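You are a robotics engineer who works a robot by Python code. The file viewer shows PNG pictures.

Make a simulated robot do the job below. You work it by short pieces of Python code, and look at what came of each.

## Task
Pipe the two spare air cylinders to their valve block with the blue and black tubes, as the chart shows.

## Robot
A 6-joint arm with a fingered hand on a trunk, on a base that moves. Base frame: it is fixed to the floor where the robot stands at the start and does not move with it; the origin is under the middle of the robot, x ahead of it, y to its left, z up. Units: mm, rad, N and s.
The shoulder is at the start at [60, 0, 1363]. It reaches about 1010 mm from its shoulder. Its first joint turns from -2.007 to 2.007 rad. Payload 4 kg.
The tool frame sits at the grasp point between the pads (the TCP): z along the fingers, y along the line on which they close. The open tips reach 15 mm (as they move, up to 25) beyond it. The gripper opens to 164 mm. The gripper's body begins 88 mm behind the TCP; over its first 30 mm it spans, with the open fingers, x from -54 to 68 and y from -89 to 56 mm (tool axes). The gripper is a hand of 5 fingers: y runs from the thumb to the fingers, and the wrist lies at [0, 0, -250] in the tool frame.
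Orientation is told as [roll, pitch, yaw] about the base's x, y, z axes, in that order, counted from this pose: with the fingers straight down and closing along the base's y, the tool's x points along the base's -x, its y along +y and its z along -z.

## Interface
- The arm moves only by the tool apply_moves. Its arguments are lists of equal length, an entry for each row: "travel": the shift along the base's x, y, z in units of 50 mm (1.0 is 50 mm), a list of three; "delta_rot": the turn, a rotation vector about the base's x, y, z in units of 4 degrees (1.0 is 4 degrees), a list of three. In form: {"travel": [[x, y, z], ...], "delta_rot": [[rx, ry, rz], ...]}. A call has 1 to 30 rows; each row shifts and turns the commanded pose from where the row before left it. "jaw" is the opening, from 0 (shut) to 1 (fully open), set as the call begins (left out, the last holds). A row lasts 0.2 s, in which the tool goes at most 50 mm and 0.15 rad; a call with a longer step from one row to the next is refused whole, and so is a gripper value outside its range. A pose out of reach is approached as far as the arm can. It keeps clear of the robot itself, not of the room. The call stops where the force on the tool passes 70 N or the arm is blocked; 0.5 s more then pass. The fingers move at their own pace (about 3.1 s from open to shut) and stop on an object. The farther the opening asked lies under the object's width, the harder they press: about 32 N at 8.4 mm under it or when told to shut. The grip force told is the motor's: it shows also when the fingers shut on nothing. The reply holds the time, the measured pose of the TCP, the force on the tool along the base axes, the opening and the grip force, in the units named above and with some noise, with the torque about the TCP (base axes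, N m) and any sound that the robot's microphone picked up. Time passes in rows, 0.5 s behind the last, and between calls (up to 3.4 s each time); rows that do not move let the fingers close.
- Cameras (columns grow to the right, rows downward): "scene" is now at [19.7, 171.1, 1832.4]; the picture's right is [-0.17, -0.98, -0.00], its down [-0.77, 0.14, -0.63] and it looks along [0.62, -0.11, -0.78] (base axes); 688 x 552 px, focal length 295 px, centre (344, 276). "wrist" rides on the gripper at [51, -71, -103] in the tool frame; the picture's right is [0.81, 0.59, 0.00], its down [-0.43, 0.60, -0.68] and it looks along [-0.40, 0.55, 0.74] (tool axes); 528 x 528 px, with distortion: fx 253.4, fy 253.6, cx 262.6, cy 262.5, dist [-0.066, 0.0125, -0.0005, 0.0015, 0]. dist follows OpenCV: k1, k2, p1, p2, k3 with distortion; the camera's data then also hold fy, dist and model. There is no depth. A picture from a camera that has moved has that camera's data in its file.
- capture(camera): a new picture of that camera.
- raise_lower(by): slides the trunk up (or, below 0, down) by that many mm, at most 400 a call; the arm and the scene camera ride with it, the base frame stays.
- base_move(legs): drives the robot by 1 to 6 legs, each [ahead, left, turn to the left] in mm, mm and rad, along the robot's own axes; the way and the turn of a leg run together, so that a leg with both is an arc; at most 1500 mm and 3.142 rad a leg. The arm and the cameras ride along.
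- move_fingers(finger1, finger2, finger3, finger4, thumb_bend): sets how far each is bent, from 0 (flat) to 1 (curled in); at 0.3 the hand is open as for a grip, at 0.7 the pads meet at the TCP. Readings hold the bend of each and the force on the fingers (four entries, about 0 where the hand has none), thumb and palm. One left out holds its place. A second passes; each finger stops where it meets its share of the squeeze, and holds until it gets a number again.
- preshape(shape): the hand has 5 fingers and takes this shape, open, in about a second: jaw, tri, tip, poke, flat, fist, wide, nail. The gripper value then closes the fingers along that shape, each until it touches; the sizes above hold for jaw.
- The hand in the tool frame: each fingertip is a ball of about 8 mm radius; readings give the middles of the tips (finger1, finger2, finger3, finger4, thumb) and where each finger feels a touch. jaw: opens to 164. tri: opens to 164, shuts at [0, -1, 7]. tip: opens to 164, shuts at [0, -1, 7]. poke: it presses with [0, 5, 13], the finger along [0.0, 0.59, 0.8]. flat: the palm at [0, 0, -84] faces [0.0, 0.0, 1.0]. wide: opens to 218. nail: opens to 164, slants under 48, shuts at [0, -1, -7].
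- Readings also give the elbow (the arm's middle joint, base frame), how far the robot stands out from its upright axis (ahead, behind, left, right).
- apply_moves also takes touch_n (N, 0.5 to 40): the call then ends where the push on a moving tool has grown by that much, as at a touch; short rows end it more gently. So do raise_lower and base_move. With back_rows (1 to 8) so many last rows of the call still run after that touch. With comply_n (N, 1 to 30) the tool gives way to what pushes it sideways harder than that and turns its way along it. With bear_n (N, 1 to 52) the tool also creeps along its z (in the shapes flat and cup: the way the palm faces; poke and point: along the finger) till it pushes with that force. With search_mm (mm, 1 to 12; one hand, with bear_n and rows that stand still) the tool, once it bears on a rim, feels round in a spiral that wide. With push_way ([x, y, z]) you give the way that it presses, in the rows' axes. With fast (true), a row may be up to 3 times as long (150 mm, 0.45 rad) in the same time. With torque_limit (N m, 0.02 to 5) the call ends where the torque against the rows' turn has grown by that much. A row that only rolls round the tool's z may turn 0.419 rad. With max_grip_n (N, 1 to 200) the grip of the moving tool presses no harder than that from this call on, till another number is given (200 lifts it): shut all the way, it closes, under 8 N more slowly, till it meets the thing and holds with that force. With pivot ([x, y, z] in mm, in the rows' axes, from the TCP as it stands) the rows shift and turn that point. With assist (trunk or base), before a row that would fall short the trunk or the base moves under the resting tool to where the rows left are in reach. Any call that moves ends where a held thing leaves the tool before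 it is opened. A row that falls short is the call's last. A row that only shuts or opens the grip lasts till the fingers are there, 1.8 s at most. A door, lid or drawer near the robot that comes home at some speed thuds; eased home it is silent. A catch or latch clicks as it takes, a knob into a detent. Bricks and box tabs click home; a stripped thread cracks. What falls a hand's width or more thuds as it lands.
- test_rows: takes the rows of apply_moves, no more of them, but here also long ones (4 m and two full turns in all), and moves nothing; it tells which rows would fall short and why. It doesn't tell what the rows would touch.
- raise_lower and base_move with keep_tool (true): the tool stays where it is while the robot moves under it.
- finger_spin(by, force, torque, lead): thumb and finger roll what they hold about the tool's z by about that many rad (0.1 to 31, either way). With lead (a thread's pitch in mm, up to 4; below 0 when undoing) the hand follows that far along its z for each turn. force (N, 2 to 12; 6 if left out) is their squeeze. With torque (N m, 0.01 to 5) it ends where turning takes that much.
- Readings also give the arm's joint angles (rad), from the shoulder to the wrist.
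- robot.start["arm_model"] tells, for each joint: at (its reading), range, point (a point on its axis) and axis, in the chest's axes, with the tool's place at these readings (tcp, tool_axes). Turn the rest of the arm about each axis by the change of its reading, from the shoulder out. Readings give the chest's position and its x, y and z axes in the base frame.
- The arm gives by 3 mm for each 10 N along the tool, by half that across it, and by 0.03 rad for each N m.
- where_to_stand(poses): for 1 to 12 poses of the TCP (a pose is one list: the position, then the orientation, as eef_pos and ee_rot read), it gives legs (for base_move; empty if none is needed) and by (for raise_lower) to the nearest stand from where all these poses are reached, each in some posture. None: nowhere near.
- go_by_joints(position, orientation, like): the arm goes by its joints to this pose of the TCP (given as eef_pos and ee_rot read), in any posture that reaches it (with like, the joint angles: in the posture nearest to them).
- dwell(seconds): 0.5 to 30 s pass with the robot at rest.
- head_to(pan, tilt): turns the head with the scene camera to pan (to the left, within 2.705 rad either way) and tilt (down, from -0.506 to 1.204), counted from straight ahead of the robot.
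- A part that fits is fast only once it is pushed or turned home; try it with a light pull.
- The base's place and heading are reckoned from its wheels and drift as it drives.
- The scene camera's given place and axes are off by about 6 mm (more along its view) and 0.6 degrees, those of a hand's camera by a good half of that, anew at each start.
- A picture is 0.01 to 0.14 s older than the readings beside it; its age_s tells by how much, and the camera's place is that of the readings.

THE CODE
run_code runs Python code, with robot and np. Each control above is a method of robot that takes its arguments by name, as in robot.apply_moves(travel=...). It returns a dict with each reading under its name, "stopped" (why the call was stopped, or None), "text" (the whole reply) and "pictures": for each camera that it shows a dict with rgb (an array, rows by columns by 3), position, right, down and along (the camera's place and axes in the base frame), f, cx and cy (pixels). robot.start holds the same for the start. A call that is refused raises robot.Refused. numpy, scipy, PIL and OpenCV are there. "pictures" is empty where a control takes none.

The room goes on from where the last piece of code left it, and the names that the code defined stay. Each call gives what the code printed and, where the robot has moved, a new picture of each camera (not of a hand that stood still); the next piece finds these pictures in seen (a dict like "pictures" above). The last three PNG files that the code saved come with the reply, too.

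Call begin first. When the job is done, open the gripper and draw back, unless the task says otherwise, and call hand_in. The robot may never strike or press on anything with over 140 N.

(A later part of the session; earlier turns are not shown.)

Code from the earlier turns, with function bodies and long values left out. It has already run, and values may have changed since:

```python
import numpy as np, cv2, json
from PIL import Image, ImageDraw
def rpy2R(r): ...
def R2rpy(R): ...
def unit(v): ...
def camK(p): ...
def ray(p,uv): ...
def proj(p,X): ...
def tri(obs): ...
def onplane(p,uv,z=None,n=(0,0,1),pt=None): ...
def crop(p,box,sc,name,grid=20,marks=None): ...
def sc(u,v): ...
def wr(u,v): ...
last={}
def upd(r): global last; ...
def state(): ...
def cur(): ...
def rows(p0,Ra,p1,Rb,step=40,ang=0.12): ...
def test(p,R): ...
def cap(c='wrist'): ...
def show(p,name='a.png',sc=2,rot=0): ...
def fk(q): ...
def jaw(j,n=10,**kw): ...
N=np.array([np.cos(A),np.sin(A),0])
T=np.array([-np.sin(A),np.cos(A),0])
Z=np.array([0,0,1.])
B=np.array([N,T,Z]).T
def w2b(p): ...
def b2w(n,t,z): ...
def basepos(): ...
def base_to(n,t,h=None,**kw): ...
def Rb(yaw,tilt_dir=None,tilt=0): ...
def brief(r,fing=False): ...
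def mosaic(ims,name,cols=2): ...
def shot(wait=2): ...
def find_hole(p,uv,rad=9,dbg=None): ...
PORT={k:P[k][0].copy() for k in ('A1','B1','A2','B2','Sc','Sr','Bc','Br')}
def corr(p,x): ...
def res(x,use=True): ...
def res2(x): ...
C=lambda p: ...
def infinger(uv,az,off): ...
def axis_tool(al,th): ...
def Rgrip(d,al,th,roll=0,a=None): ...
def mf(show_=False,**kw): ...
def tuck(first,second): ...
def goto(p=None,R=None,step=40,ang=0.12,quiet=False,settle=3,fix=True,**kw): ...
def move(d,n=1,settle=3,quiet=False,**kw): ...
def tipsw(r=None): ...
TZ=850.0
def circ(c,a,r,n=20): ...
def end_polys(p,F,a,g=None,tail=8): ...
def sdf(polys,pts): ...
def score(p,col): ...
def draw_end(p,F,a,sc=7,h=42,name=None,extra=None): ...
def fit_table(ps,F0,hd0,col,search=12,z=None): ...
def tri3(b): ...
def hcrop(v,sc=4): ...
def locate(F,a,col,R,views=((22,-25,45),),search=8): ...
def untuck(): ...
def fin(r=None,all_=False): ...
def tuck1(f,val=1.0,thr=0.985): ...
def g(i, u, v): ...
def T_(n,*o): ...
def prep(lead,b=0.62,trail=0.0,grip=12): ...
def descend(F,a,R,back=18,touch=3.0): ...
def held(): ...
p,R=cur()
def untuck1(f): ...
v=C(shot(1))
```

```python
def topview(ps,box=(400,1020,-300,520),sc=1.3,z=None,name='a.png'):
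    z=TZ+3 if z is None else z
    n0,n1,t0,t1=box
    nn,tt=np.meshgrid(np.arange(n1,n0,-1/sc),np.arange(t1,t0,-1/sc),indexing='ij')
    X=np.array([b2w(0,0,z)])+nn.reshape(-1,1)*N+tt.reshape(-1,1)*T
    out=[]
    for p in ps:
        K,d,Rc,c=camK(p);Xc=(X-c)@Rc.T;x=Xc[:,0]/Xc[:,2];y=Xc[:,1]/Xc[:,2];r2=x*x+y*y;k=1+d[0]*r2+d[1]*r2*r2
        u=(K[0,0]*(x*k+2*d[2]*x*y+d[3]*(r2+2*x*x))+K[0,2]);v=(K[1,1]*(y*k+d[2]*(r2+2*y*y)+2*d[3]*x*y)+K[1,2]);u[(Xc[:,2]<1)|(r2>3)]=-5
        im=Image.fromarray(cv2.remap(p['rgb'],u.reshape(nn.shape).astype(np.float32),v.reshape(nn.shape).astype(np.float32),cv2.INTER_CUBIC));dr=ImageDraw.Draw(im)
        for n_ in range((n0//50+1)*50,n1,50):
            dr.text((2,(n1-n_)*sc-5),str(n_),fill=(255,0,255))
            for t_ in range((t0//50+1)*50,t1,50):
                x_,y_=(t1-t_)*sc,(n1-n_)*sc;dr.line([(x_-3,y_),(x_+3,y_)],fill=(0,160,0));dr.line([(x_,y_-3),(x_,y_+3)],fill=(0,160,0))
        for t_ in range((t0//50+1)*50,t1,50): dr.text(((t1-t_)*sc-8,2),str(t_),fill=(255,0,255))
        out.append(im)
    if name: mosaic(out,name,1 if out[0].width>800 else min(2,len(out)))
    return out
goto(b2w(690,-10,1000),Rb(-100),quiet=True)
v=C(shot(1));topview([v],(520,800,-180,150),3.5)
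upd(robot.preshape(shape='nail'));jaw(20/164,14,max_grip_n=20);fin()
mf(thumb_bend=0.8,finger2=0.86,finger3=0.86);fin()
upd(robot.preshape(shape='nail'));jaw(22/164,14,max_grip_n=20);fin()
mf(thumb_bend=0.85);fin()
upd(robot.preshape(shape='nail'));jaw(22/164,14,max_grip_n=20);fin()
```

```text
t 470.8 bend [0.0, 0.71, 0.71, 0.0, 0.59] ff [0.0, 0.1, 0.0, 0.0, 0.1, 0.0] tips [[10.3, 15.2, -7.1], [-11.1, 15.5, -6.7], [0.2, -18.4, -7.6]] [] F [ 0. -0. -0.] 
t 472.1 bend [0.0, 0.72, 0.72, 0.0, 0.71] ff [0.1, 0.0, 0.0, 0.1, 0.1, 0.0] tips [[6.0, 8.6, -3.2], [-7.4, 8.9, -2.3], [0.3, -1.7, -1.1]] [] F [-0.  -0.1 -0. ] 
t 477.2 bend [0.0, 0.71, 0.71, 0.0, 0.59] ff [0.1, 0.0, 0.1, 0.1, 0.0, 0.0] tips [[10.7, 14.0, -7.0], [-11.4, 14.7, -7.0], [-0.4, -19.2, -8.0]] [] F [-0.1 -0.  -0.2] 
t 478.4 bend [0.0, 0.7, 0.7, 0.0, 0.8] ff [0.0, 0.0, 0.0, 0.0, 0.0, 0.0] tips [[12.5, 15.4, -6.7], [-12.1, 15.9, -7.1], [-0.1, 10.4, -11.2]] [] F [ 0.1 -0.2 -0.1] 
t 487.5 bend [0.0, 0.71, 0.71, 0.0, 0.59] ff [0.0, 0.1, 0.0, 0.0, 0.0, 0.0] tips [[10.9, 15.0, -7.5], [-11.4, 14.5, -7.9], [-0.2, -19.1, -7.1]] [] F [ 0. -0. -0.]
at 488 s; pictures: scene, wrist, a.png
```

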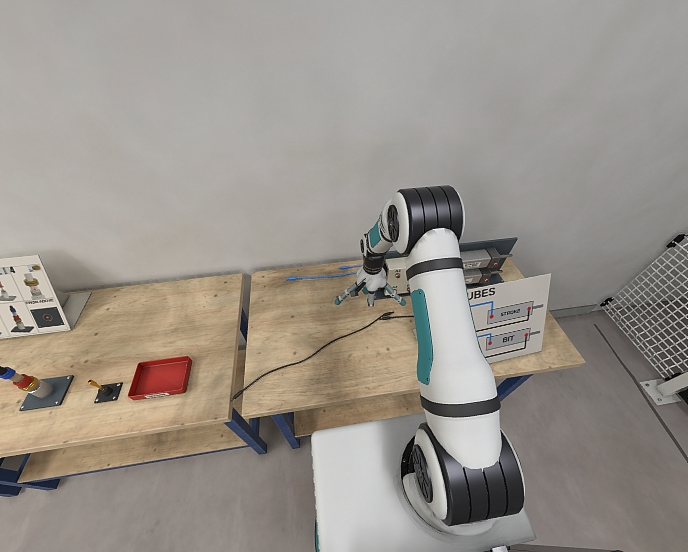

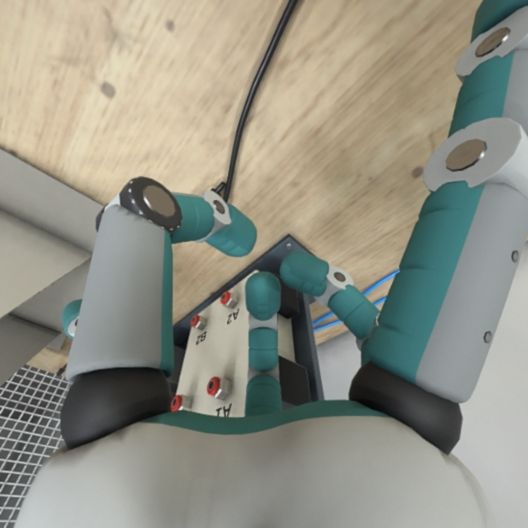

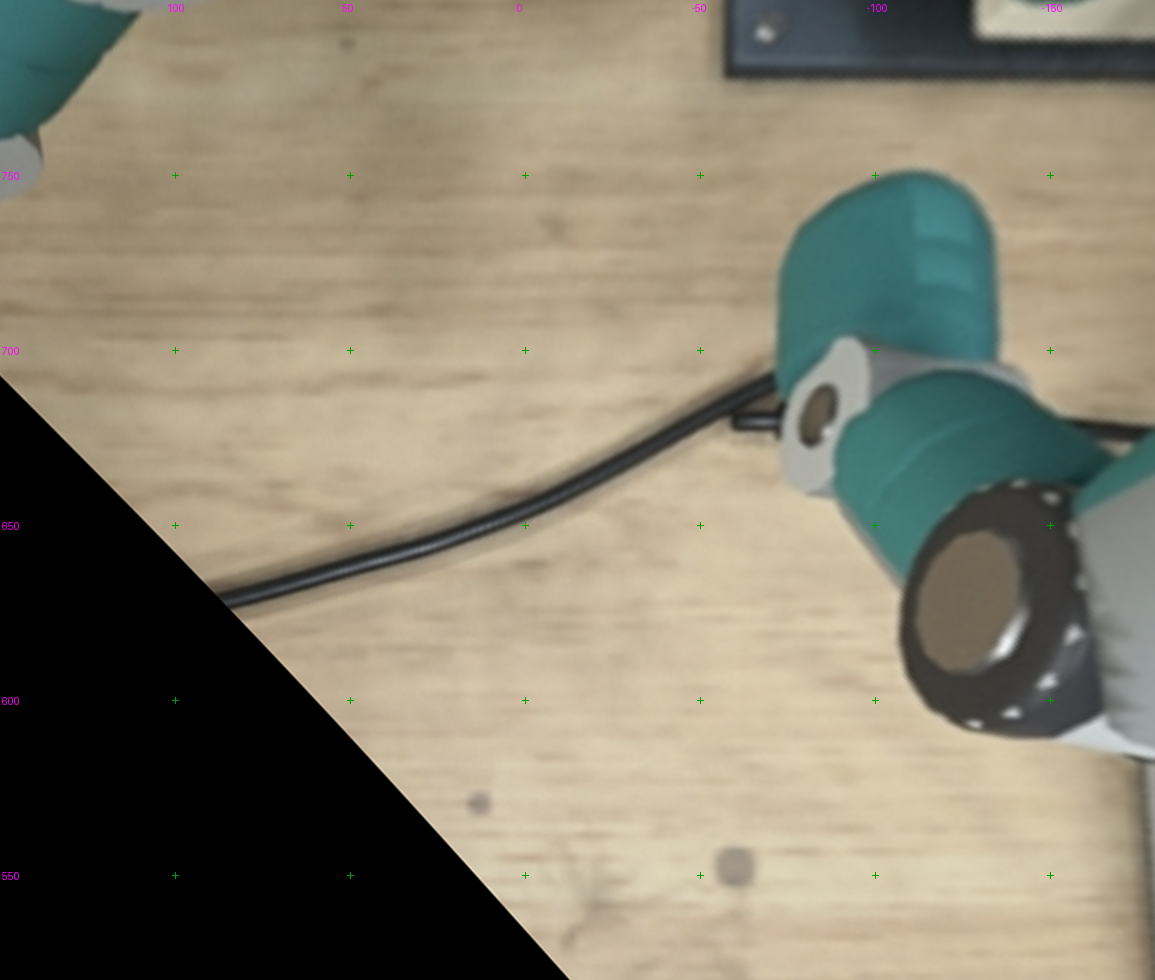

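```python
d=b2w(-0.27,0.96,0);R=Rgrip(d,0,0)
goto(b2w(628,90,940),R,quiet=True,jaw=18/164)
goto(b2w(628,90,868),R,quiet=True)
v=C(shot(1));i0=hcrop(v,3)
r=move([0,0,-22],n=22,settle=0,touch_n=3.0,quiet=True);print(w2b(r['eef_pos']));fin()
r=jaw(0,10,max_grip_n=5,bear_n=3);fin();i1=hcrop(cap(),3)
move([0,0,24],n=3,quiet=True);r=jaw(0,6,max_grip_n=12);fin();i2=hcrop(cap(),3)
mosaic([i0,i1,i2],'a.png',3)
```

```text
[626.49  91.34 851.1 ]
t 495.7 bend [0.0, 0.72, 0.71, 0.0, 0.6] ff [0.0, 0.0, 0.6, 0.0, 0.0, 0.0] tips [[9.6, 13.4, -8.1], [-10.4, 13.9, -7.7], [-0.3, -18.0, -7.6]] ['touch: [-, -, [-9.9, 13.3, -0.3], -, -]'] F [-0.5  0.9 -0.3] stopped in row 19: the force on the tool changed by as much as was asked; the commanded pose now lies on the row's line, as far along as the tool got
t 498.8 bend [0.17, 0.74, 0.73, 0.18, 0.64] ff [2.0, 0.1, 0.0, 2.3, 0.0, 0.0] tips [[4.8, 6.3, -5.5], [-5.7, 6.8, -4.3], [0.5, -8.5, -5.7]] ['touch: [[100.4, -32.4, 5.4], -, -, [-98.8, -31.6, 4.3], -]'] F [0.4 0.1 5. ] 
t 501.7 bend [0.27, 0.74, 0.74, 0.27, 0.64] ff [0.0, 0.1, 0.1, 0.0, 0.0, 0.0] tips [[4.8, 6.3, -5.5], [-5.7, 6.8, -4.3], [0.5, -8.5, -5.7]] [] F [-0.1  0.2 -0.1]
at 502 s; pictures: scene, wrist, a.png
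```

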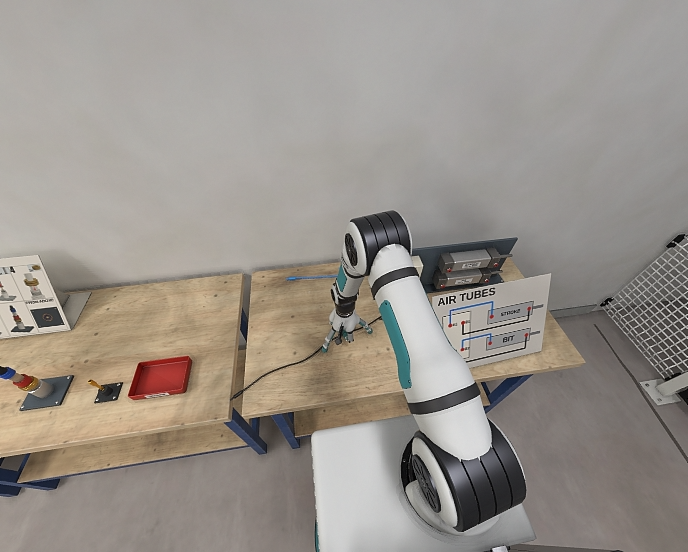

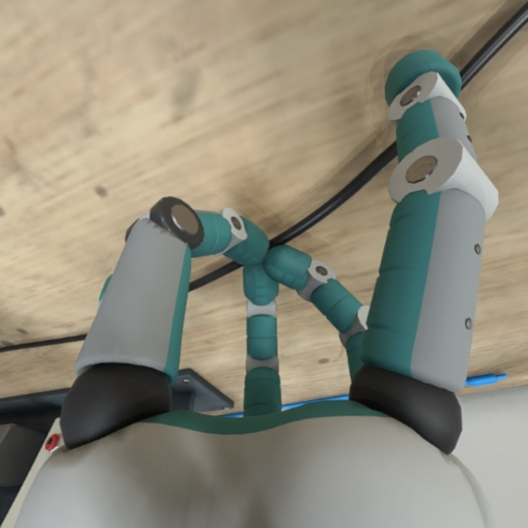

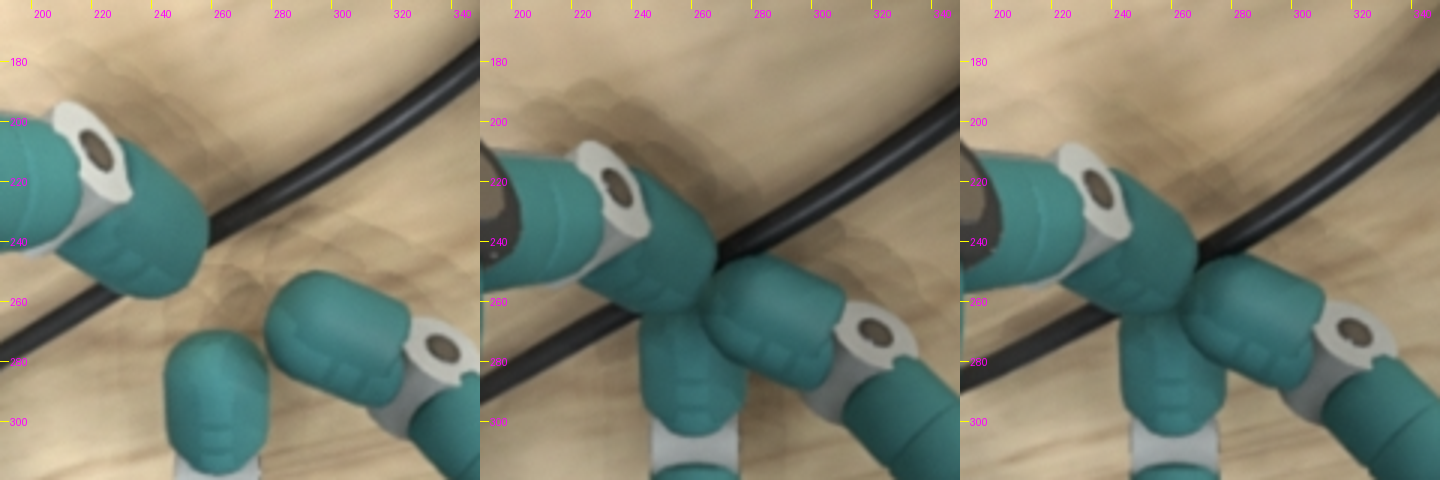

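```python
brief(last)
move([0,0,25],n=3);fin()
```

```text
pos(b) [625.9  90.9 876.9] F(b) [-0.1  0.2 -0.1] T [-0.02 -0.02  0.01] stop None q [-0.17  1.09  0.    1.68  0.01  0.37 -0.11]
pos(b) [627.6  91.1 903. ] F(b) [-0.  -0.  -0.3] T [-0.03  0.   -0.01] stop None q [-0.17  1.03  0.    1.72  0.01  0.39 -0.11]
t 503.0 bend [0.27, 0.74, 0.74, 0.27, 0.64] ff [0.0, 0.1, 0.0, 0.0, 0.1, 0.1] tips [[4.8, 6.3, -5.5], [-5.7, 6.8, -4.3], [0.5, -8.5, -5.7]] [] F [-0.  -0.  -0.3]
at 503 s; pictures: scene, wrist
```

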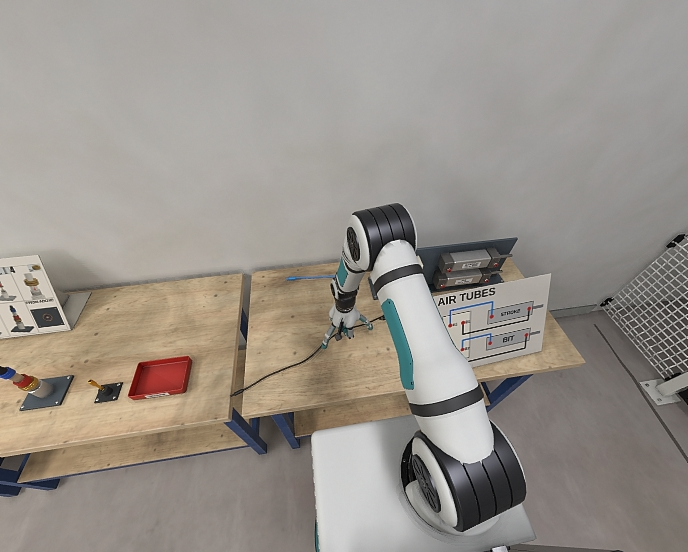

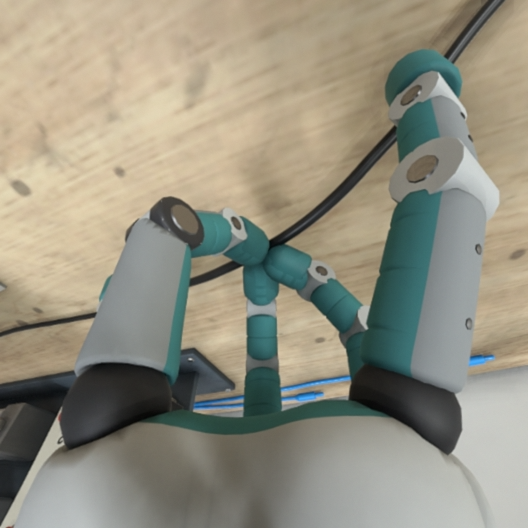

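```python
p,R=cur()
goto(b2w(610,100,1000),R,step=15,quiet=True)
goto(b2w(560,100,1060),R,step=15,quiet=True)
R=Rgrip(T,0,0)
goto(b2w(470,70,1060),R,step=15,quiet=True)
crop(cap('scene'),(150,220,480,440),3.5,'b.png')
```

```text
at 513 s; pictures: scene, wrist, b.png
```

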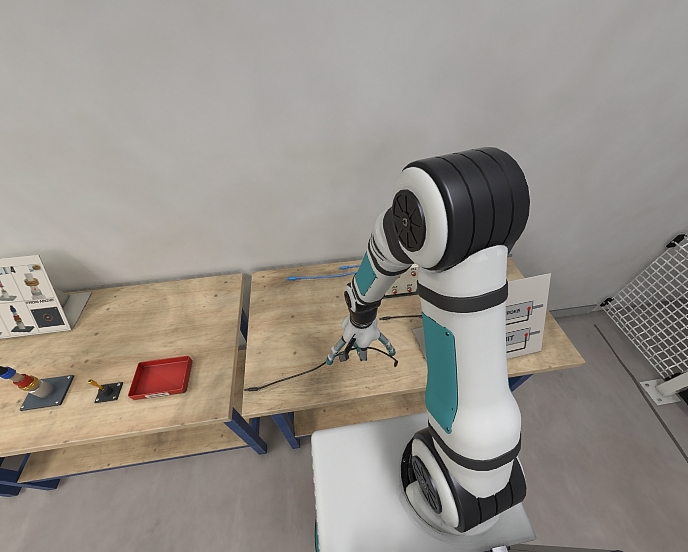

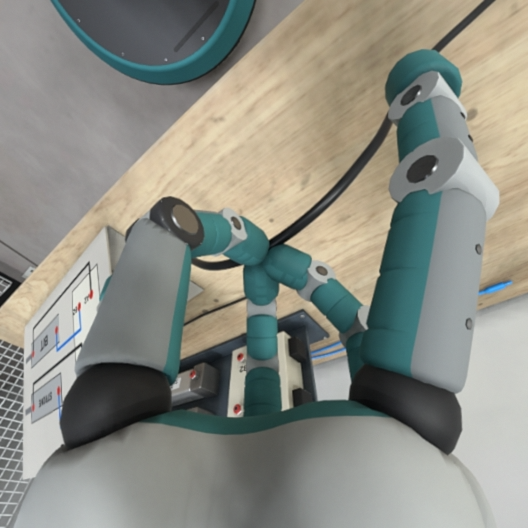

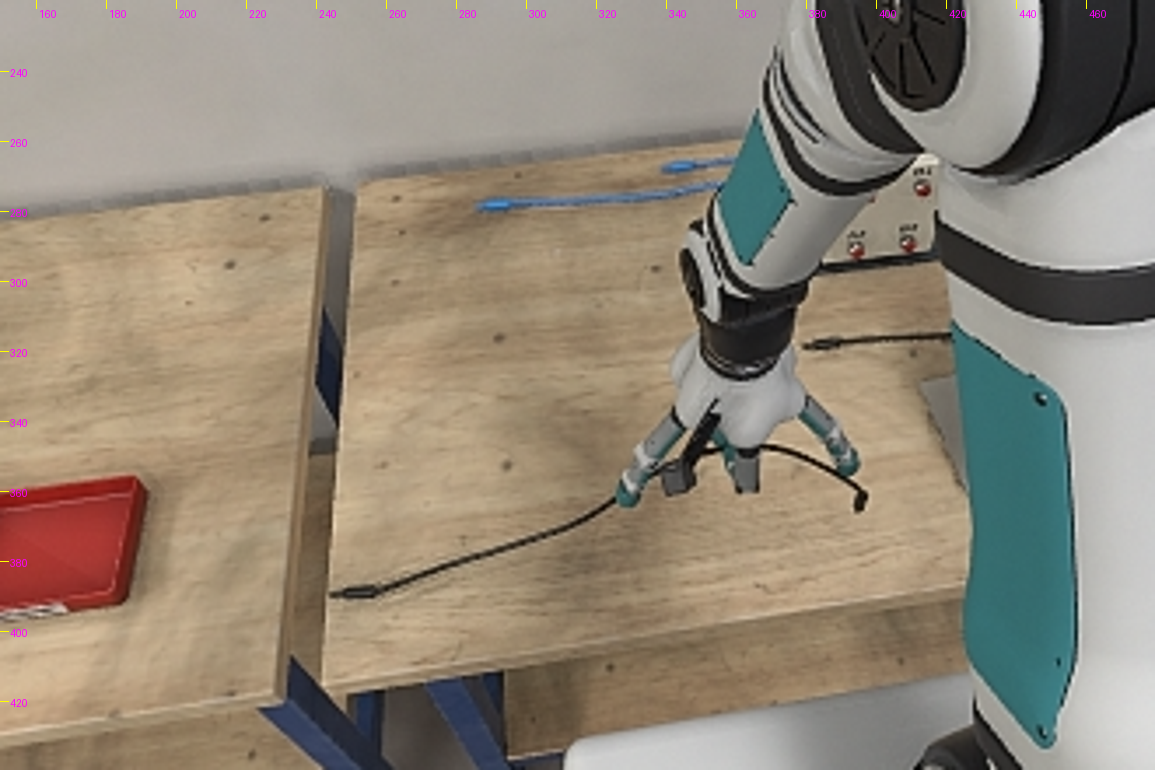

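```python
R=Rgrip(b2w(0.15,1,0),0,0)
goto(b2w(510,50,960),R,step=12,quiet=True)
goto(b2w(535,60,868),R,step=12,quiet=True)
jaw(40/164,8)
move([0,0,120],n=5,quiet=True)
goto(b2w(560,-20,1030),Rb(-60),quiet=True)
v=C(shot(1));topview([v],(400,800,-220,250),2.4)
```

```text
at 526 s; pictures: scene, wrist, a.png
```

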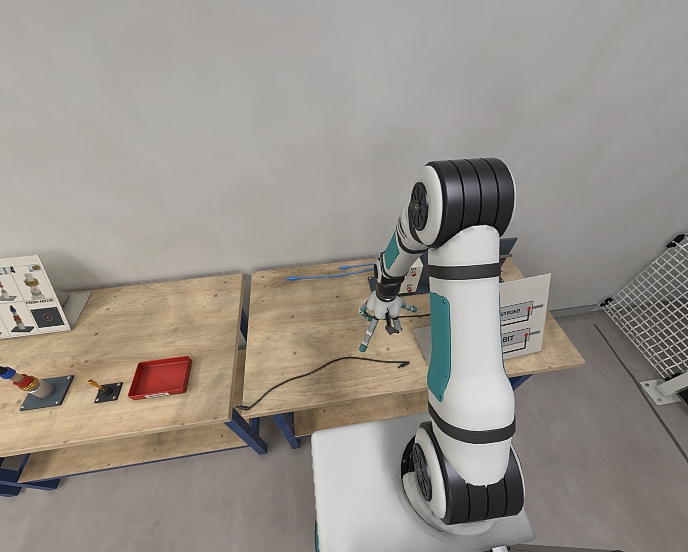

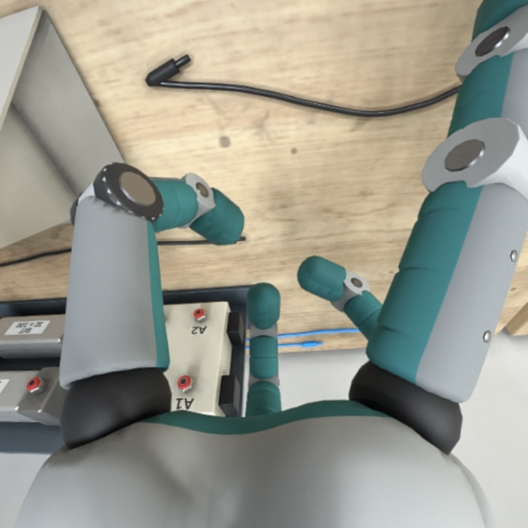

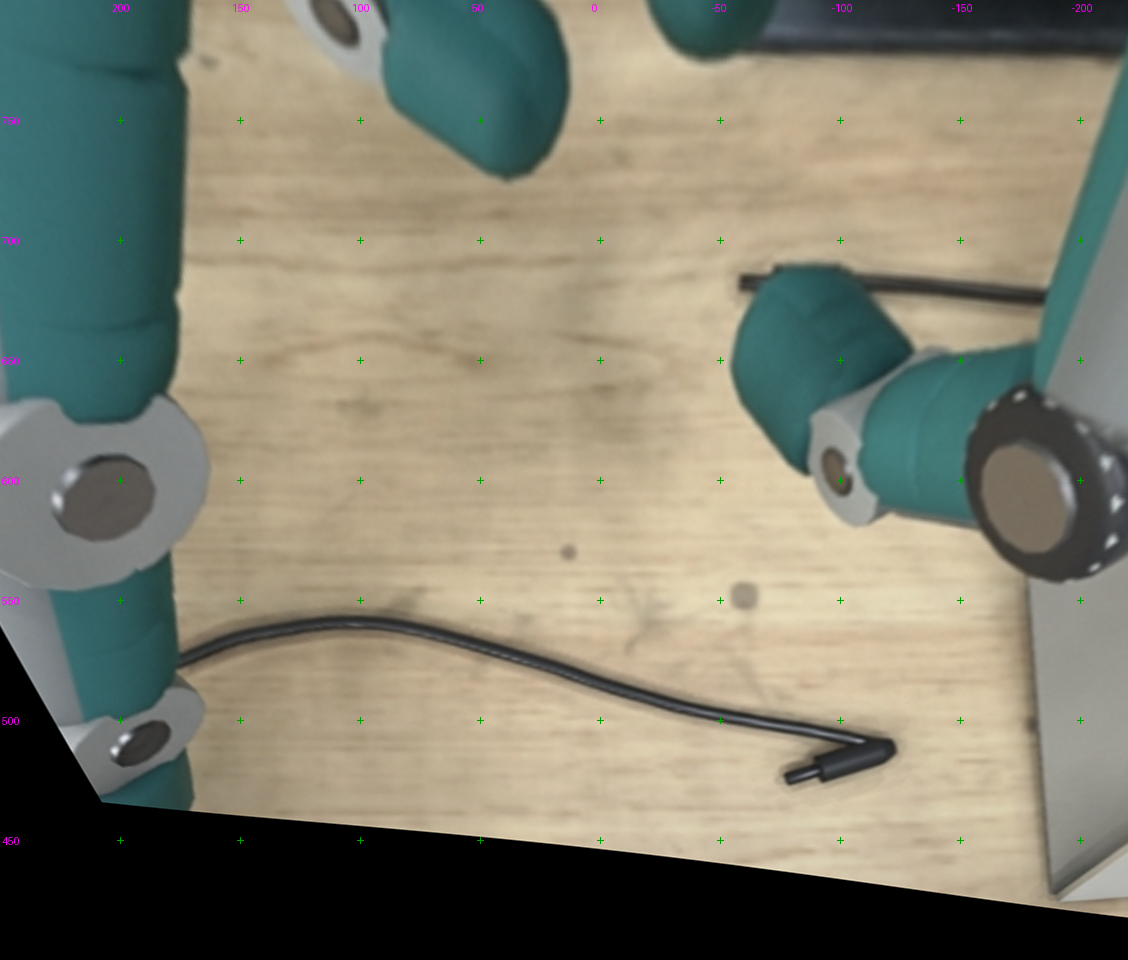

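```python
print('nail: thumb PIP',infinger((175,212),270,10),'DIP',infinger((230,218),270,8),' f2 DIP',infinger((329,275),54,8))
print('f4 second: DIP',infinger((241,276),198,8),'PIP',infinger((181,317),198,9),' f1 first PIP',infinger((293,266),-18,9),'DIP',infinger((243,305),-18,8))
lib4=r'''
def fpts(az,pts,n=4):
    u=np.array([np.cos(np.radians(az)),np.sin(np.radians(az)),0]);P_=np.array([list(u*r+[0,0,z])+[rad] for r,z,rad in pts])
    return np.vstack([np.linspace(P_[i],P_[i+1],n,endpoint=False) for i in range(len(P_)-1)]+[P_[-1:]])
POST=dict(nail=[(44,-88,12.5),(45,-43,10.5),(31,-15,9.5),(13,-8,8.5)],tnail=[(44,-88,13),(55,-45,12),(37,-18,10),(13,-8,8.5)],
 tuck=[(44,-88,12.5),(27,-45,10.5),(-4,-41,9.5),(-21,-47,9)],tuck2=[(44,-88,12.5),(36,-42,10.5),(7,-25,9.5),(-15,-25,9)],
 spread=[(44,-88,12.5),(79,-55,10.5),(103,-29,9.5),(118,-11,9)],half=[(44,-88,12.5),(58,-43,10.5),(57,-11,9.5),(50,10,9)])
def hand(f1='tuck',f4='spread'):
    S=[fpts(54,POST['nail']),fpts(126,POST['nail']),fpts(270,POST['tnail']),fpts(-18,POST[f1]),fpts(198,POST[f4])]
    for az in (54,126,198,270,342): S.append(fpts(az,[(42,-95,14),(34,-125,18),(16,-155,20)]))
    S.append(np.array([[0,0,-112,42],[0,0,-140,42],[0,0,-165,34],[0,0,-190,38],[0,0,-215,42],[0,0,-250,52],[52,-72,-106,19]]))
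    S.append(np.linspace([52,-72,-112,11],[22,-30,-165,11],5))
    return np.vstack(S)
def bx(n,t,z): return (np.array([n[0]+n[1],t[0]+t[1],z[0]+z[1]])/2,np.array([n[1]-n[0],t[1]-t[0],z[1]-z[0]])/2)
BOX=dict(block=bx((759,812),(-223,-95),(897,1052)),sol2=bx((765,812),(-95,-80),(905,947)),sol1=bx((765,812),(-95,-80),(1000,1042)),
 cylS=bx((759,812),(-534,-309),(995,1048)),cylB=bx((759,812),(-534,-309),(900,953)),rodS=bx((779,793),(-612,-534),(1014,1028)),rodB=bx((779,793),(-612,-534),(919,933)),
 nutS=bx((773,799),(-545,-534),(1008,1034)),nutB=bx((773,799),(-545,-534),(913,939)),
 panel=bx((812,832),(-626,-72),(850,1077)),plate=bx((776,882),(-645,-54),(850,858)),table=bx((408,1012),(-740,462),(810,850)),wall=bx((1015,1200),(-3000,3000),(0,3000)),
 bench2=bx((400,1012),(495,1700),(845,890)))
PB={k:w2b(v) for k,v in PORT.items()}
PB.update(A1=np.array([744.5,-130.4,1021.5]),B1=np.array([744.5,-190.3,1021.5]),A2=np.array([744.5,-130.4,926.3]),B2=np.array([744.5,-190.3,926.3]),Sc=np.array([744.5,-327.3,1021.5]),Bc=np.array([744.5,-327.3,926.3]),Sr=np.array([744.5,-514.5,1021.3]),Br=np.array([744.5,-514.5,926.2]))
def tri_d(p,a,b,c):
    n=unit(np.cross(b-a,c-a));d=(p-a)@n;q=p-np.outer(d,n);ins=np.ones(len(p),bool);dm=np.full(len(p),1e9)
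    for u,v in ((a,b),(b,c),(c,a)):
        ins&=np.cross(v-u,q-u)@n>=0;e=v-u;s=np.clip((p-u)@e/(e@e),0,1);dm=np.minimum(dm,np.linalg.norm(p-u-np.outer(s,e),axis=1))
    return np.where(ins,abs(d),dm)
_c=[np.array(x,float) for x in ((428,-184,852),(462,-597,852),(609,-587,1117),(576,-172,1117),(615,-168,853),(648,-585,853))]
TRI=dict(chart1=(_c[0],_c[1],_c[2]),chart2=(_c[0],_c[2],_c[3]),cb1=(_c[0],_c[1],_c[5]),cb2=(_c[0],_c[5],_c[4]),
 gusL=[np.array(x,float) for x in ((612,-256,852),(440,-268,852),(555,-260,1065))],gusR=[np.array(x,float) for x in ((634,-506,852),(460,-519,852),(577,-511,1065))])
PIPED=[]
def clear(S,skip=(),piped=None):
    """S: spheres in bench coords; returns dict of least clearances"""
    p,r=S[:,:3],S[:,3];o={}
    for k,(c,h) in BOX.items():
        q=abs(p-c)-h;o[k]=(np.linalg.norm(np.maximum(q,0),axis=1)+np.minimum(q.max(1),0)-r).min()
    for k,t in TRI.items(): o[k]=(tri_d(p,*t)-r-2).min()
    for k,c in PB.items():
        if k in skip: continue
        n0=c[0]-(36 if k in (PIPED if piped is None else piped) else 0)
        q=np.c_[np.hypot(p[:,1]-c[1],p[:,2]-c[2])-9,np.maximum(n0-p[:,0],p[:,0]-759)]
        o[k]=(np.linalg.norm(np.maximum(q,0),axis=1)+np.minimum(q.max(1),0)-r).min()
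    return {k:v for k,v in o.items() if k not in skip}
def worst(o,n=3): return [(k,round(float(v),1)) for k,v in sorted(o.items(),key=lambda kv:kv[1])[:n]]
def place(H,p,R): return np.c_[(p+H[:,:3]@R.T)@B,H[:,3]]
'''
open('lib4.py','w').write(lib4);exec(lib4)
def inspose(port,al,th,roll,back=17,gap=0,gp=(0,-1,-7)):
    R=Rgrip(N,al,th,roll);return b2w(*PB[port])-N*(back+gap)-R@np.array(gp),R
for port in ('A2','B2','Bc','Br','A1','B1','Sc','Sr'):
    for th in (0,8,15,22):
        best=[]
        for al,H in ((0,hand('tuck','spread')),(180,hand('spread','tuck'))):
            res_=[]
            for roll in range(-90,91,10):
                o=clear(place(H,*inspose(port,al,th,roll)),skip=(port,));o2=clear(place(H,*inspose(port,al,th,roll,gap=22)),skip=(port,))
                o={k:min(o[k],o2[k]) for k in o};res_.append((min(o.values()),roll,worst(o,1)[0][0]))
            res_.sort(reverse=True);best.append([(round(float(x[0]),1),x[1],x[2]) for x in res_[:2]])
        print(port,th,'+x',best[0],'-x',best[1])
```

```text
nail: thumb PIP (np.float64(56.6), np.float64(-44.0)) DIP (np.float64(34.3), np.float64(-17.2))  f2 DIP (np.float64(32.4), np.float64(-16.2))
f4 second: DIP (np.float64(8.4), np.float64(-23.7)) PIP (np.float64(35.3), np.float64(-41.5))  f1 first PIP (np.float64(29.6), np.float64(-43.0)) DIP (np.float64(-4.4), np.float64(-37.6))
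A2 0 +x [(-5.5, 80, 'block'), (-5.8, 70, 'block')] -x [(-4.1, 90, 'block'), (-4.6, 80, 'block')]
A2 8 +x [(-0.2, 80, 'block'), (-0.2, 50, 'block')] -x [(2.3, 90, 'block'), (1.3, 80, 'block')]
A2 15 +x [(4.8, 60, 'block'), (4.8, 80, 'block')] -x [(6.0, 60, 'block'), (5.8, 90, 'block')]
A2 22 +x [(8.1, 70, 'block'), (8.1, 60, 'block')] -x [(8.1, 90, 'block'), (8.1, 70, 'block')]
B2 0 +x [(-20.1, -80, 'Bc'), (-20.5, -60, 'cylS')] -x [(-7.2, -40, 'block'), (-10.4, -30, 'B1')]
B2 8 +x [(0.9, -60, 'block'), (-1.5, -70, 'Sc')] -x [(-0.2, -40, 'block'), (-0.2, -50, 'block')]
B2 15 +x [(6.0, -60, 'block'), (6.0, -70, 'block')] -x [(4.8, -50, 'block'), (4.8, -60, 'block')]
B2 22 +x [(8.1, -80, 'block'), (8.1, 50, 'block')] -x [(8.1, -70, 'block'), (2.5, -60, 'chart2')]
Bc 0 +x [(-19.8, 80, 'block'), (-20.2, 20, 'Sc')] -x [(-4.6, 30, 'cylS'), (-5.7, 40, 'block')]
Bc 8 +x [(-8.0, 80, 'B2'), (-9.0, 10, 'Sc')] -x [(4.6, 40, 'cylB'), (3.4, 50, 'B1')]
Bc 15 +x [(1.1, 80, 'B2'), (-2.1, 10, 'block')] -x [(9.2, 40, 'cylB'), (8.4, 50, 'cylB')]
Bc 22 +x [(6.7, 80, 'table'), (1.4, 70, 'block')] -x [(9.5, 60, 'cylB'), (8.6, 70, 'cylB')]
Br 0 +x [(-2.1, -90, 'rodS'), (-10.1, -50, 'gusR')] -x [(2.9, -60, 'cylB'), (0.7, -70, 'rodB')]
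Br 8 +x [(-7.2, -50, 'gusR'), (-9.2, -60, 'gusR')] -x [(2.8, -50, 'cylS'), (2.2, -40, 'cylS')]
Br 15 +x [(-5.5, -50, 'gusR'), (-6.2, -60, 'gusR')] -x [(5.5, -40, 'gusR'), (0.3, -10, 'chart2')]
Br 22 +x [(-2.0, -40, 'gusR'), (-4.1, -50, 'gusR')] -x [(-1.0, 60, 'gusR'), (-1.8, 70, 'gusR')]
A1 0 +x [(-2.4, 10, 'block'), (-3.1, 0, 'block')] -x [(-0.8, 20, 'block'), (-2.1, 30, 'block')]
A1 8 +x [(2.6, 80, 'block'), (2.4, 10, 'block')] -x [(3.2, 30, 'block'), (2.8, 20, 'block')]
A1 15 +x [(6.5, 60, 'block'), (6.4, 70, 'block')] -x [(6.1, -30, 'block'), (6.0, 50, 'block')]
A1 22 +x [(8.1, 90, 'block'), (8.1, 70, 'block')] -x [(8.1, 90, 'block'), (8.1, 70, 'block')]
B1 0 +x [(-0.7, -10, 'block'), (-0.8, -20, 'block')] -x [(-2.4, -10, 'block'), (-3.1, 0, 'block')]
B1 8 +x [(3.8, -30, 'block'), (3.7, -20, 'block')] -x [(2.7, -60, 'block'), (2.4, -10, 'block')]
B1 15 +x [(6.2, -30, 'block'), (6.2, -40, 'block')] -x [(6.5, -50, 'block'), (6.1, -30, 'block')]
B1 22 +x [(8.1, 50, 'block'), (8.1, 40, 'block')] -x [(8.1, 0, 'block'), (8.1, -10, 'block')]
Sc 0 +x [(-0.8, 10, 'cylS'), (-0.9, 30, 'cylS')] -x [(3.0, 10, 'cylS'), (2.6, 20, 'cylS')]
Sc 8 +x [(4.1, 30, 'cylS'), (3.8, 20, 'cylS')] -x [(8.0, 20, 'cylS'), (7.7, 10, 'cylS')]
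Sc 15 +x [(6.5, 30, 'cylS'), (6.2, 20, 'cylS')] -x [(9.6, 30, 'cylS'), (9.6, 20, 'cylS')]
Sc 22 +x [(8.1, 30, 'cylS'), (8.1, 10, 'cylS')] -x [(10.6, 40, 'chart2'), (10.4, 50, 'cylS')]
Sr 0 +x [(2.8, -10, 'cylS'), (2.4, -20, 'cylS')] -x [(2.9, -60, 'cylS'), (2.6, -50, 'cylS')]
Sr 8 +x [(7.4, -20, 'cylS'), (7.1, -10, 'cylS')] -x [(5.1, -50, 'cylS'), (4.8, -40, 'cylS')]
Sr 15 +x [(9.0, -30, 'cylS'), (9.0, -20, 'cylS')] -x [(6.5, -30, 'cylS'), (6.1, -20, 'cylS')]
Sr 22 +x [(9.9, -50, 'cylS'), (9.1, -60, 'cylS')] -x [(4.6, -20, 'chart1'), (4.3, -30, 'chart2')]
at 526 s; pictures: none, as the robot has not moved
```

```python
def prep_nail(lead,op=16,grip=20,both=True):
    other='finger4' if lead=='finger1' else 'finger1'
    upd(robot.preshape(shape='nail'));jaw(op/164,14,max_grip_n=grip)
    tuck1(lead);mf(**{lead:1.0})
    if both:
        for i in range(8):
            b0=last['bend'][int(other[-1])-1];mf(**{other:0.93})
            if i>2 and abs(last['bend'][int(other[-1])-1]-b0)<0.011: break
    fin(all_=True)
goto(b2w(640,-20,1000),Rb(-90),quiet=True)
prep_nail('finger1')
F=b2w(680,-72,TZ+5.8);a=T.copy();R=Rgrip(a,0,12)
F,a,ims=locate(F,a,'k',R,views=((15,-25,35),),search=8);mosaic(ims,'a.png',1)
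```

```text
t 548.0 bend [1.0, 0.72, 0.72, 0.88, 0.62] ff [0.0, 0.0, 0.0, 0.1, 0.0, 0.0] tips [[-20.5, 7.0, -49.5], [10.2, 13.4, -6.6], [-10.3, 13.4, -6.9], [13.3, 5.0, -24.8], [-0.1, -15.4, -6.6]] [] F [-0.1  0.1  0.1] 
F [679.39 -72.29 855.8 ] a [-0.02  1.    0.  ]
at 551 s; pictures: scene, wrist, a.png
```

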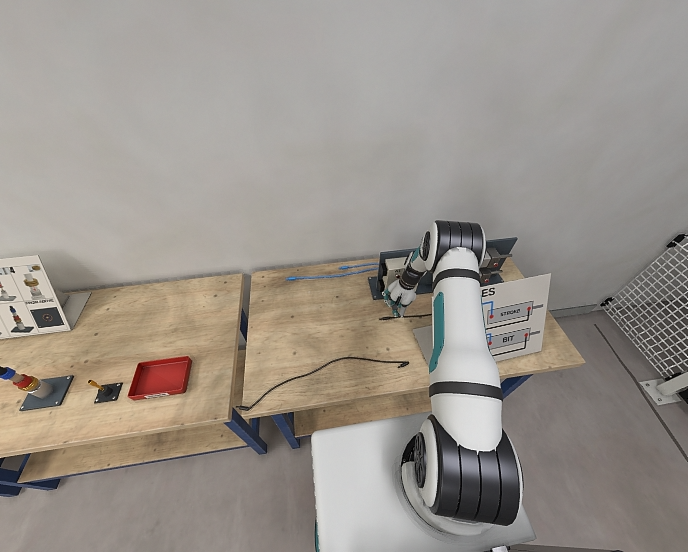

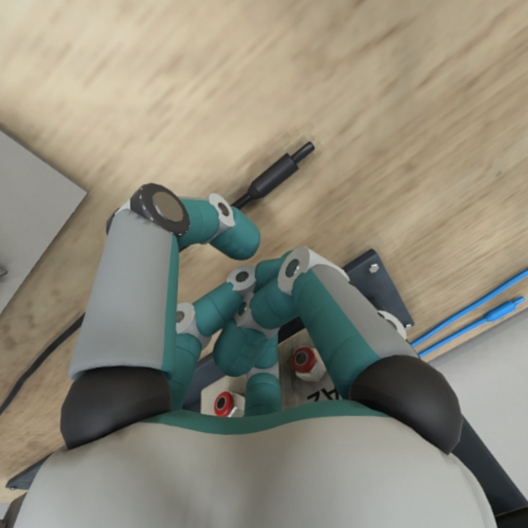

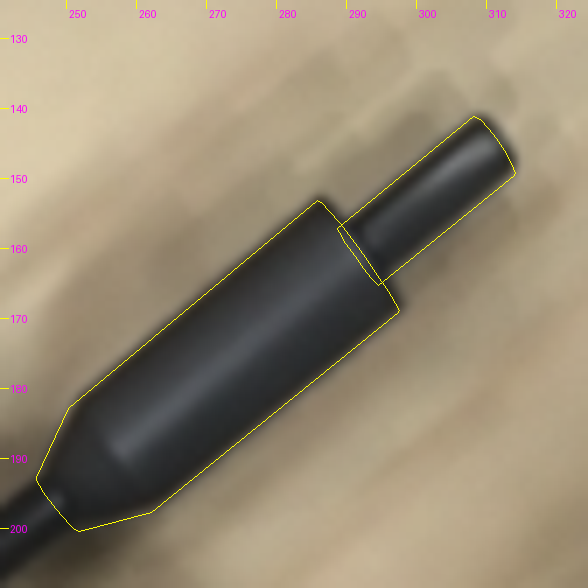

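```python
H=hand('tuck','tuck2')
print('view pose clearance',worst(clear(place(H,*cur()))))
GP=np.array([0,-0.5,-7.0])
R=Rgrip(a,0,12,4)
print(worst(clear(place(H,F-a*16-R@GP+Z*5,R))))
def press(dz=-16,touch=2.5,want=2.0):
    r=move([0,0,dz],n=int(abs(dz)/0.8),settle=0,touch_n=touch,quiet=True)
    for i in range(8):
        r=upd(robot.dwell(seconds=0.5))
        if r['mean force'][2]>=want: break
        move([0,0,-0.6],settle=1,quiet=True)
    print('down at',w2b(r['eef_pos']));fin()
goto(F-a*16-R@GP+Z*14,R,quiet=True)
press(-18)
ims=[hcrop(cap(),3)]
mf(thumb_bend=0.85);fin();ims.append(hcrop(cap(),3))
upd(robot.dwell(seconds=1));fin()
move([0,0,8],n=4,quiet=True);fin();ims.append(hcrop(cap(),3))
upd(robot.dwell(seconds=4));fin();ims.append(hcrop(cap(),3))
mosaic(ims,'a.png')
```

```text
view pose clearance [('A1', 3.0), ('A2', 4.8), ('B1', 14.5)]
[('table', 2.4), ('A2', 20.2), ('block', 33.8)]
down at [681.91 -87.25 850.9 ]
t 558.6 bend [1.0, 0.72, 0.72, 0.88, 0.62] ff [0.0, 0.0, 0.5, 0.0, 1.7, 0.1] tips [[10.2, 13.4, -6.6], [-8.8, 13.1, -7.1], [-0.3, -16.4, -8.2]] ['touch: [-, -, [-14.8, 14.0, 0.6], -, [-5.9, -18.6, -0.5]]'] F [-0.5  0.4  2.2] 
t 559.5 bend [1.0, 0.71, 0.71, 0.88, 0.66] ff [0.0, 2.4, 1.2, 0.0, 12.0, 0.1] tips [[10.2, 14.2, -7.4], [-10.1, 14.1, -6.8], [0.6, -9.6, -4.9]] ['touch: [-, [11.1, 7.1, 2.2], [-8.4, 8.1, -5.0], -, [-2.8, -8.1, 1.2]]'] F [-1.4 -0.4  5.8] 
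t 560.5 bend [1.0, 0.71, 0.71, 0.88, 0.66] ff [0.0, 2.4, 1.2, 0.1, 12.3, 0.1] tips [[10.2, 14.2, -7.4], [-10.1, 14.1, -6.8], [-0.3, -10.2, -4.5]] ['touch: [-, [10.8, 7.2, 0.0], [-7.9, 7.9, -5.2], -, [-2.9, -9.6, 1.3]]'] F [-1.3 -0.3  7.7] 
t 562.4 bend [1.0, 0.73, 0.71, 0.88, 0.68] ff [0.1, 0.1, 2.2, 0.0, 3.2, 0.1] tips [[8.9, 11.1, -8.5], [-10.1, 14.1, -6.8], [-0.1, -7.9, 1.5]] ['touch: [-, -, [-9.8, 8.2, 0.9], -, [-2.3, -3.7, 4.1]]'] F [-0.2 -0.2  1. ] stopped in row 7: the held thing left the tool; the commanded pose is now the measured one
t 566.4 bend [1.0, 0.73, 0.71, 0.88, 0.7] ff [0.1, 0.0, 1.9, 0.1, 2.9, 0.1] tips [[8.9, 11.1, -8.5], [-10.1, 14.1, -6.8], [-0.1, -7.9, 1.5]] ['touch: [-, -, [-9.8, 6.8, 1.1], -, [-3.2, -2.6, 4.1]]'] F [-0.1 -0.5  1. ]
at 566 s; pictures: scene, wrist, a.png
```

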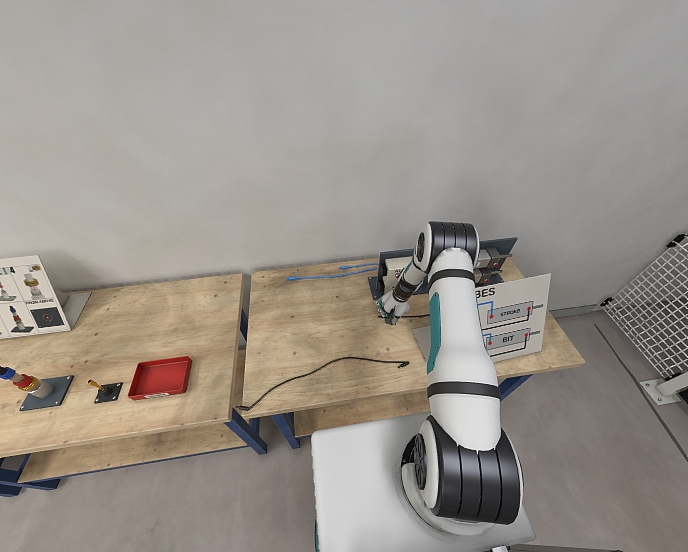

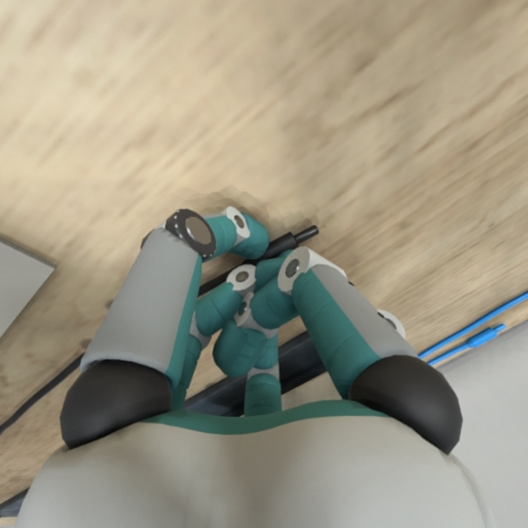

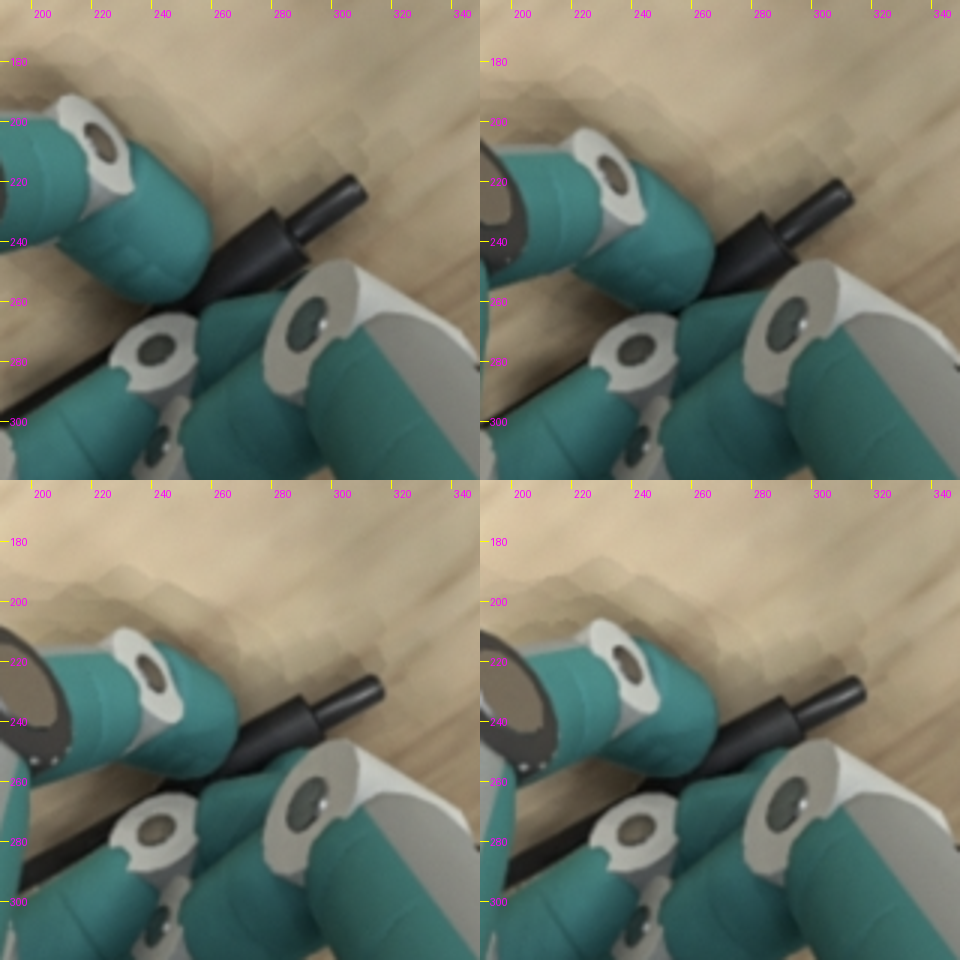

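```python
def release_low():
    move([0,0,3],quiet=True);mf(thumb_bend=0.58);move([0,0,45],n=3,quiet=True)
release_low();fin()
goto(b2w(630,-30,960),Rb(-90),quiet=True)
def untuck():
    b=last['bend']
    o=['finger1','finger4'] if b[0]<b[3] else ['finger4','finger1']
    mf(finger2=0.55,finger3=0.55,thumb_bend=0.55,**{o[0]:0.3})
    mf(**{o[0]:0.3,o[1]:0.3});mf(**{o[1]:0.3})
untuck();prep_nail('finger1')
R=Rgrip(a,0,12,4)
F,a,ims=locate(F,a,'k',R,views=((5,-20,35),),search=8)
R=Rgrip(a,0,12,4)
goto(F-a*16-R@GP+Z*14,R,quiet=True)
press(-18)
ims=[hcrop(cap(),3)]
mf(thumb_bend=1.0);fin();ims.append(hcrop(cap(),3))
upd(robot.dwell(seconds=1));fin()
move([0,0,8],n=4,quiet=True);fin();ims.append(hcrop(cap(),3))
upd(robot.dwell(seconds=4));fin();ims.append(hcrop(cap(),3))
mosaic(ims,'a.png')
```

```text
t 570.2 bend [1.0, 0.73, 0.71, 0.88, 0.58] ff [0.0, 0.1, 0.0, 0.0, 0.1, 0.0] tips [[8.9, 11.1, -8.5], [-10.1, 14.1, -6.8], [0.2, -31.6, 4.4]] [] F [-0.1  0.   0. ] 
t 596.7 bend [1.0, 0.72, 0.72, 0.88, 0.62] ff [0.1, 0.1, 0.1, 0.0, 0.0, 0.1] tips [[-20.5, 6.7, -50.3], [8.6, 13.7, -8.1], [-8.6, 13.0, -7.0], [13.5, 5.5, -23.9], [-1.0, -15.8, -7.3]] [] F [-0.1 -0.1 -0. ] 
F [691.44 -68.38 855.8 ] a [0.12 0.99 0.  ]
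down at [692.   -83.46 851.2 ]
t 607.7 bend [1.0, 0.72, 0.72, 0.88, 0.62] ff [0.0, 0.0, 1.2, 0.0, 1.3, 0.1] tips [[8.6, 13.7, -8.1], [-8.9, 13.5, -8.3], [0.1, -15.7, -7.8]] ['touch: [-, -, [-13.8, 12.1, -0.1], -, [-5.3, -18.0, 0.3]]'] F [ 0.1 -0.2  2.9] 
t 608.5 bend [1.0, 0.71, 0.71, 0.88, 0.66] ff [0.0, 2.7, 1.7, 0.0, 14.2, 0.1] tips [[10.1, 14.5, -7.3], [-9.1, 13.9, -6.2], [-0.1, -9.6, -3.7]] ['touch: [-, [10.7, 6.7, -0.3], [-8.6, 7.4, -5.0], -, [-2.9, -5.3, 1.1]]'] F [-2.  -0.1  6.4] 
t 609.5 bend [1.0, 0.71, 0.72, 0.88, 0.68] ff [0.0, 2.5, 1.6, 0.1, 14.5, 0.0] tips [[10.1, 14.5, -7.3], [-9.3, 12.7, -7.4], [-0.4, -10.8, -3.5]] ['touch: [-, [9.8, 6.3, -0.2], [-9.4, 7.4, -5.4], -, [-3.5, -9.4, 1.6]]'] F [-2.4 -0.5 10.4] 
t 611.1 bend [1.0, 0.73, 0.71, 0.88, 0.68] ff [0.1, 0.0, 2.2, 0.0, 3.0, 0.1] tips [[8.4, 11.0, -9.3], [-9.2, 13.2, -6.4], [0.0, -10.1, 0.4]] ['touch: [-, -, [-10.9, 7.0, 1.4], -, [-3.2, -3.8, 3.9]]'] F [ 0.2 -0.   0.2] 
t 615.1 bend [1.0, 0.73, 0.71, 0.88, 0.69] ff [0.0, 0.1, 2.0, 0.1, 2.5, 0.0] tips [[8.4, 11.0, -9.3], [-9.2, 13.2, -6.4], [-0.5, -9.7, -0.1]] ['touch: [-, -, [-10.8, 7.1, 0.0], -, [-2.6, -4.9, 2.8]]'] F [-0.2 -0.   0.7]
at 615 s; pictures: scene, wrist, a.png
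```

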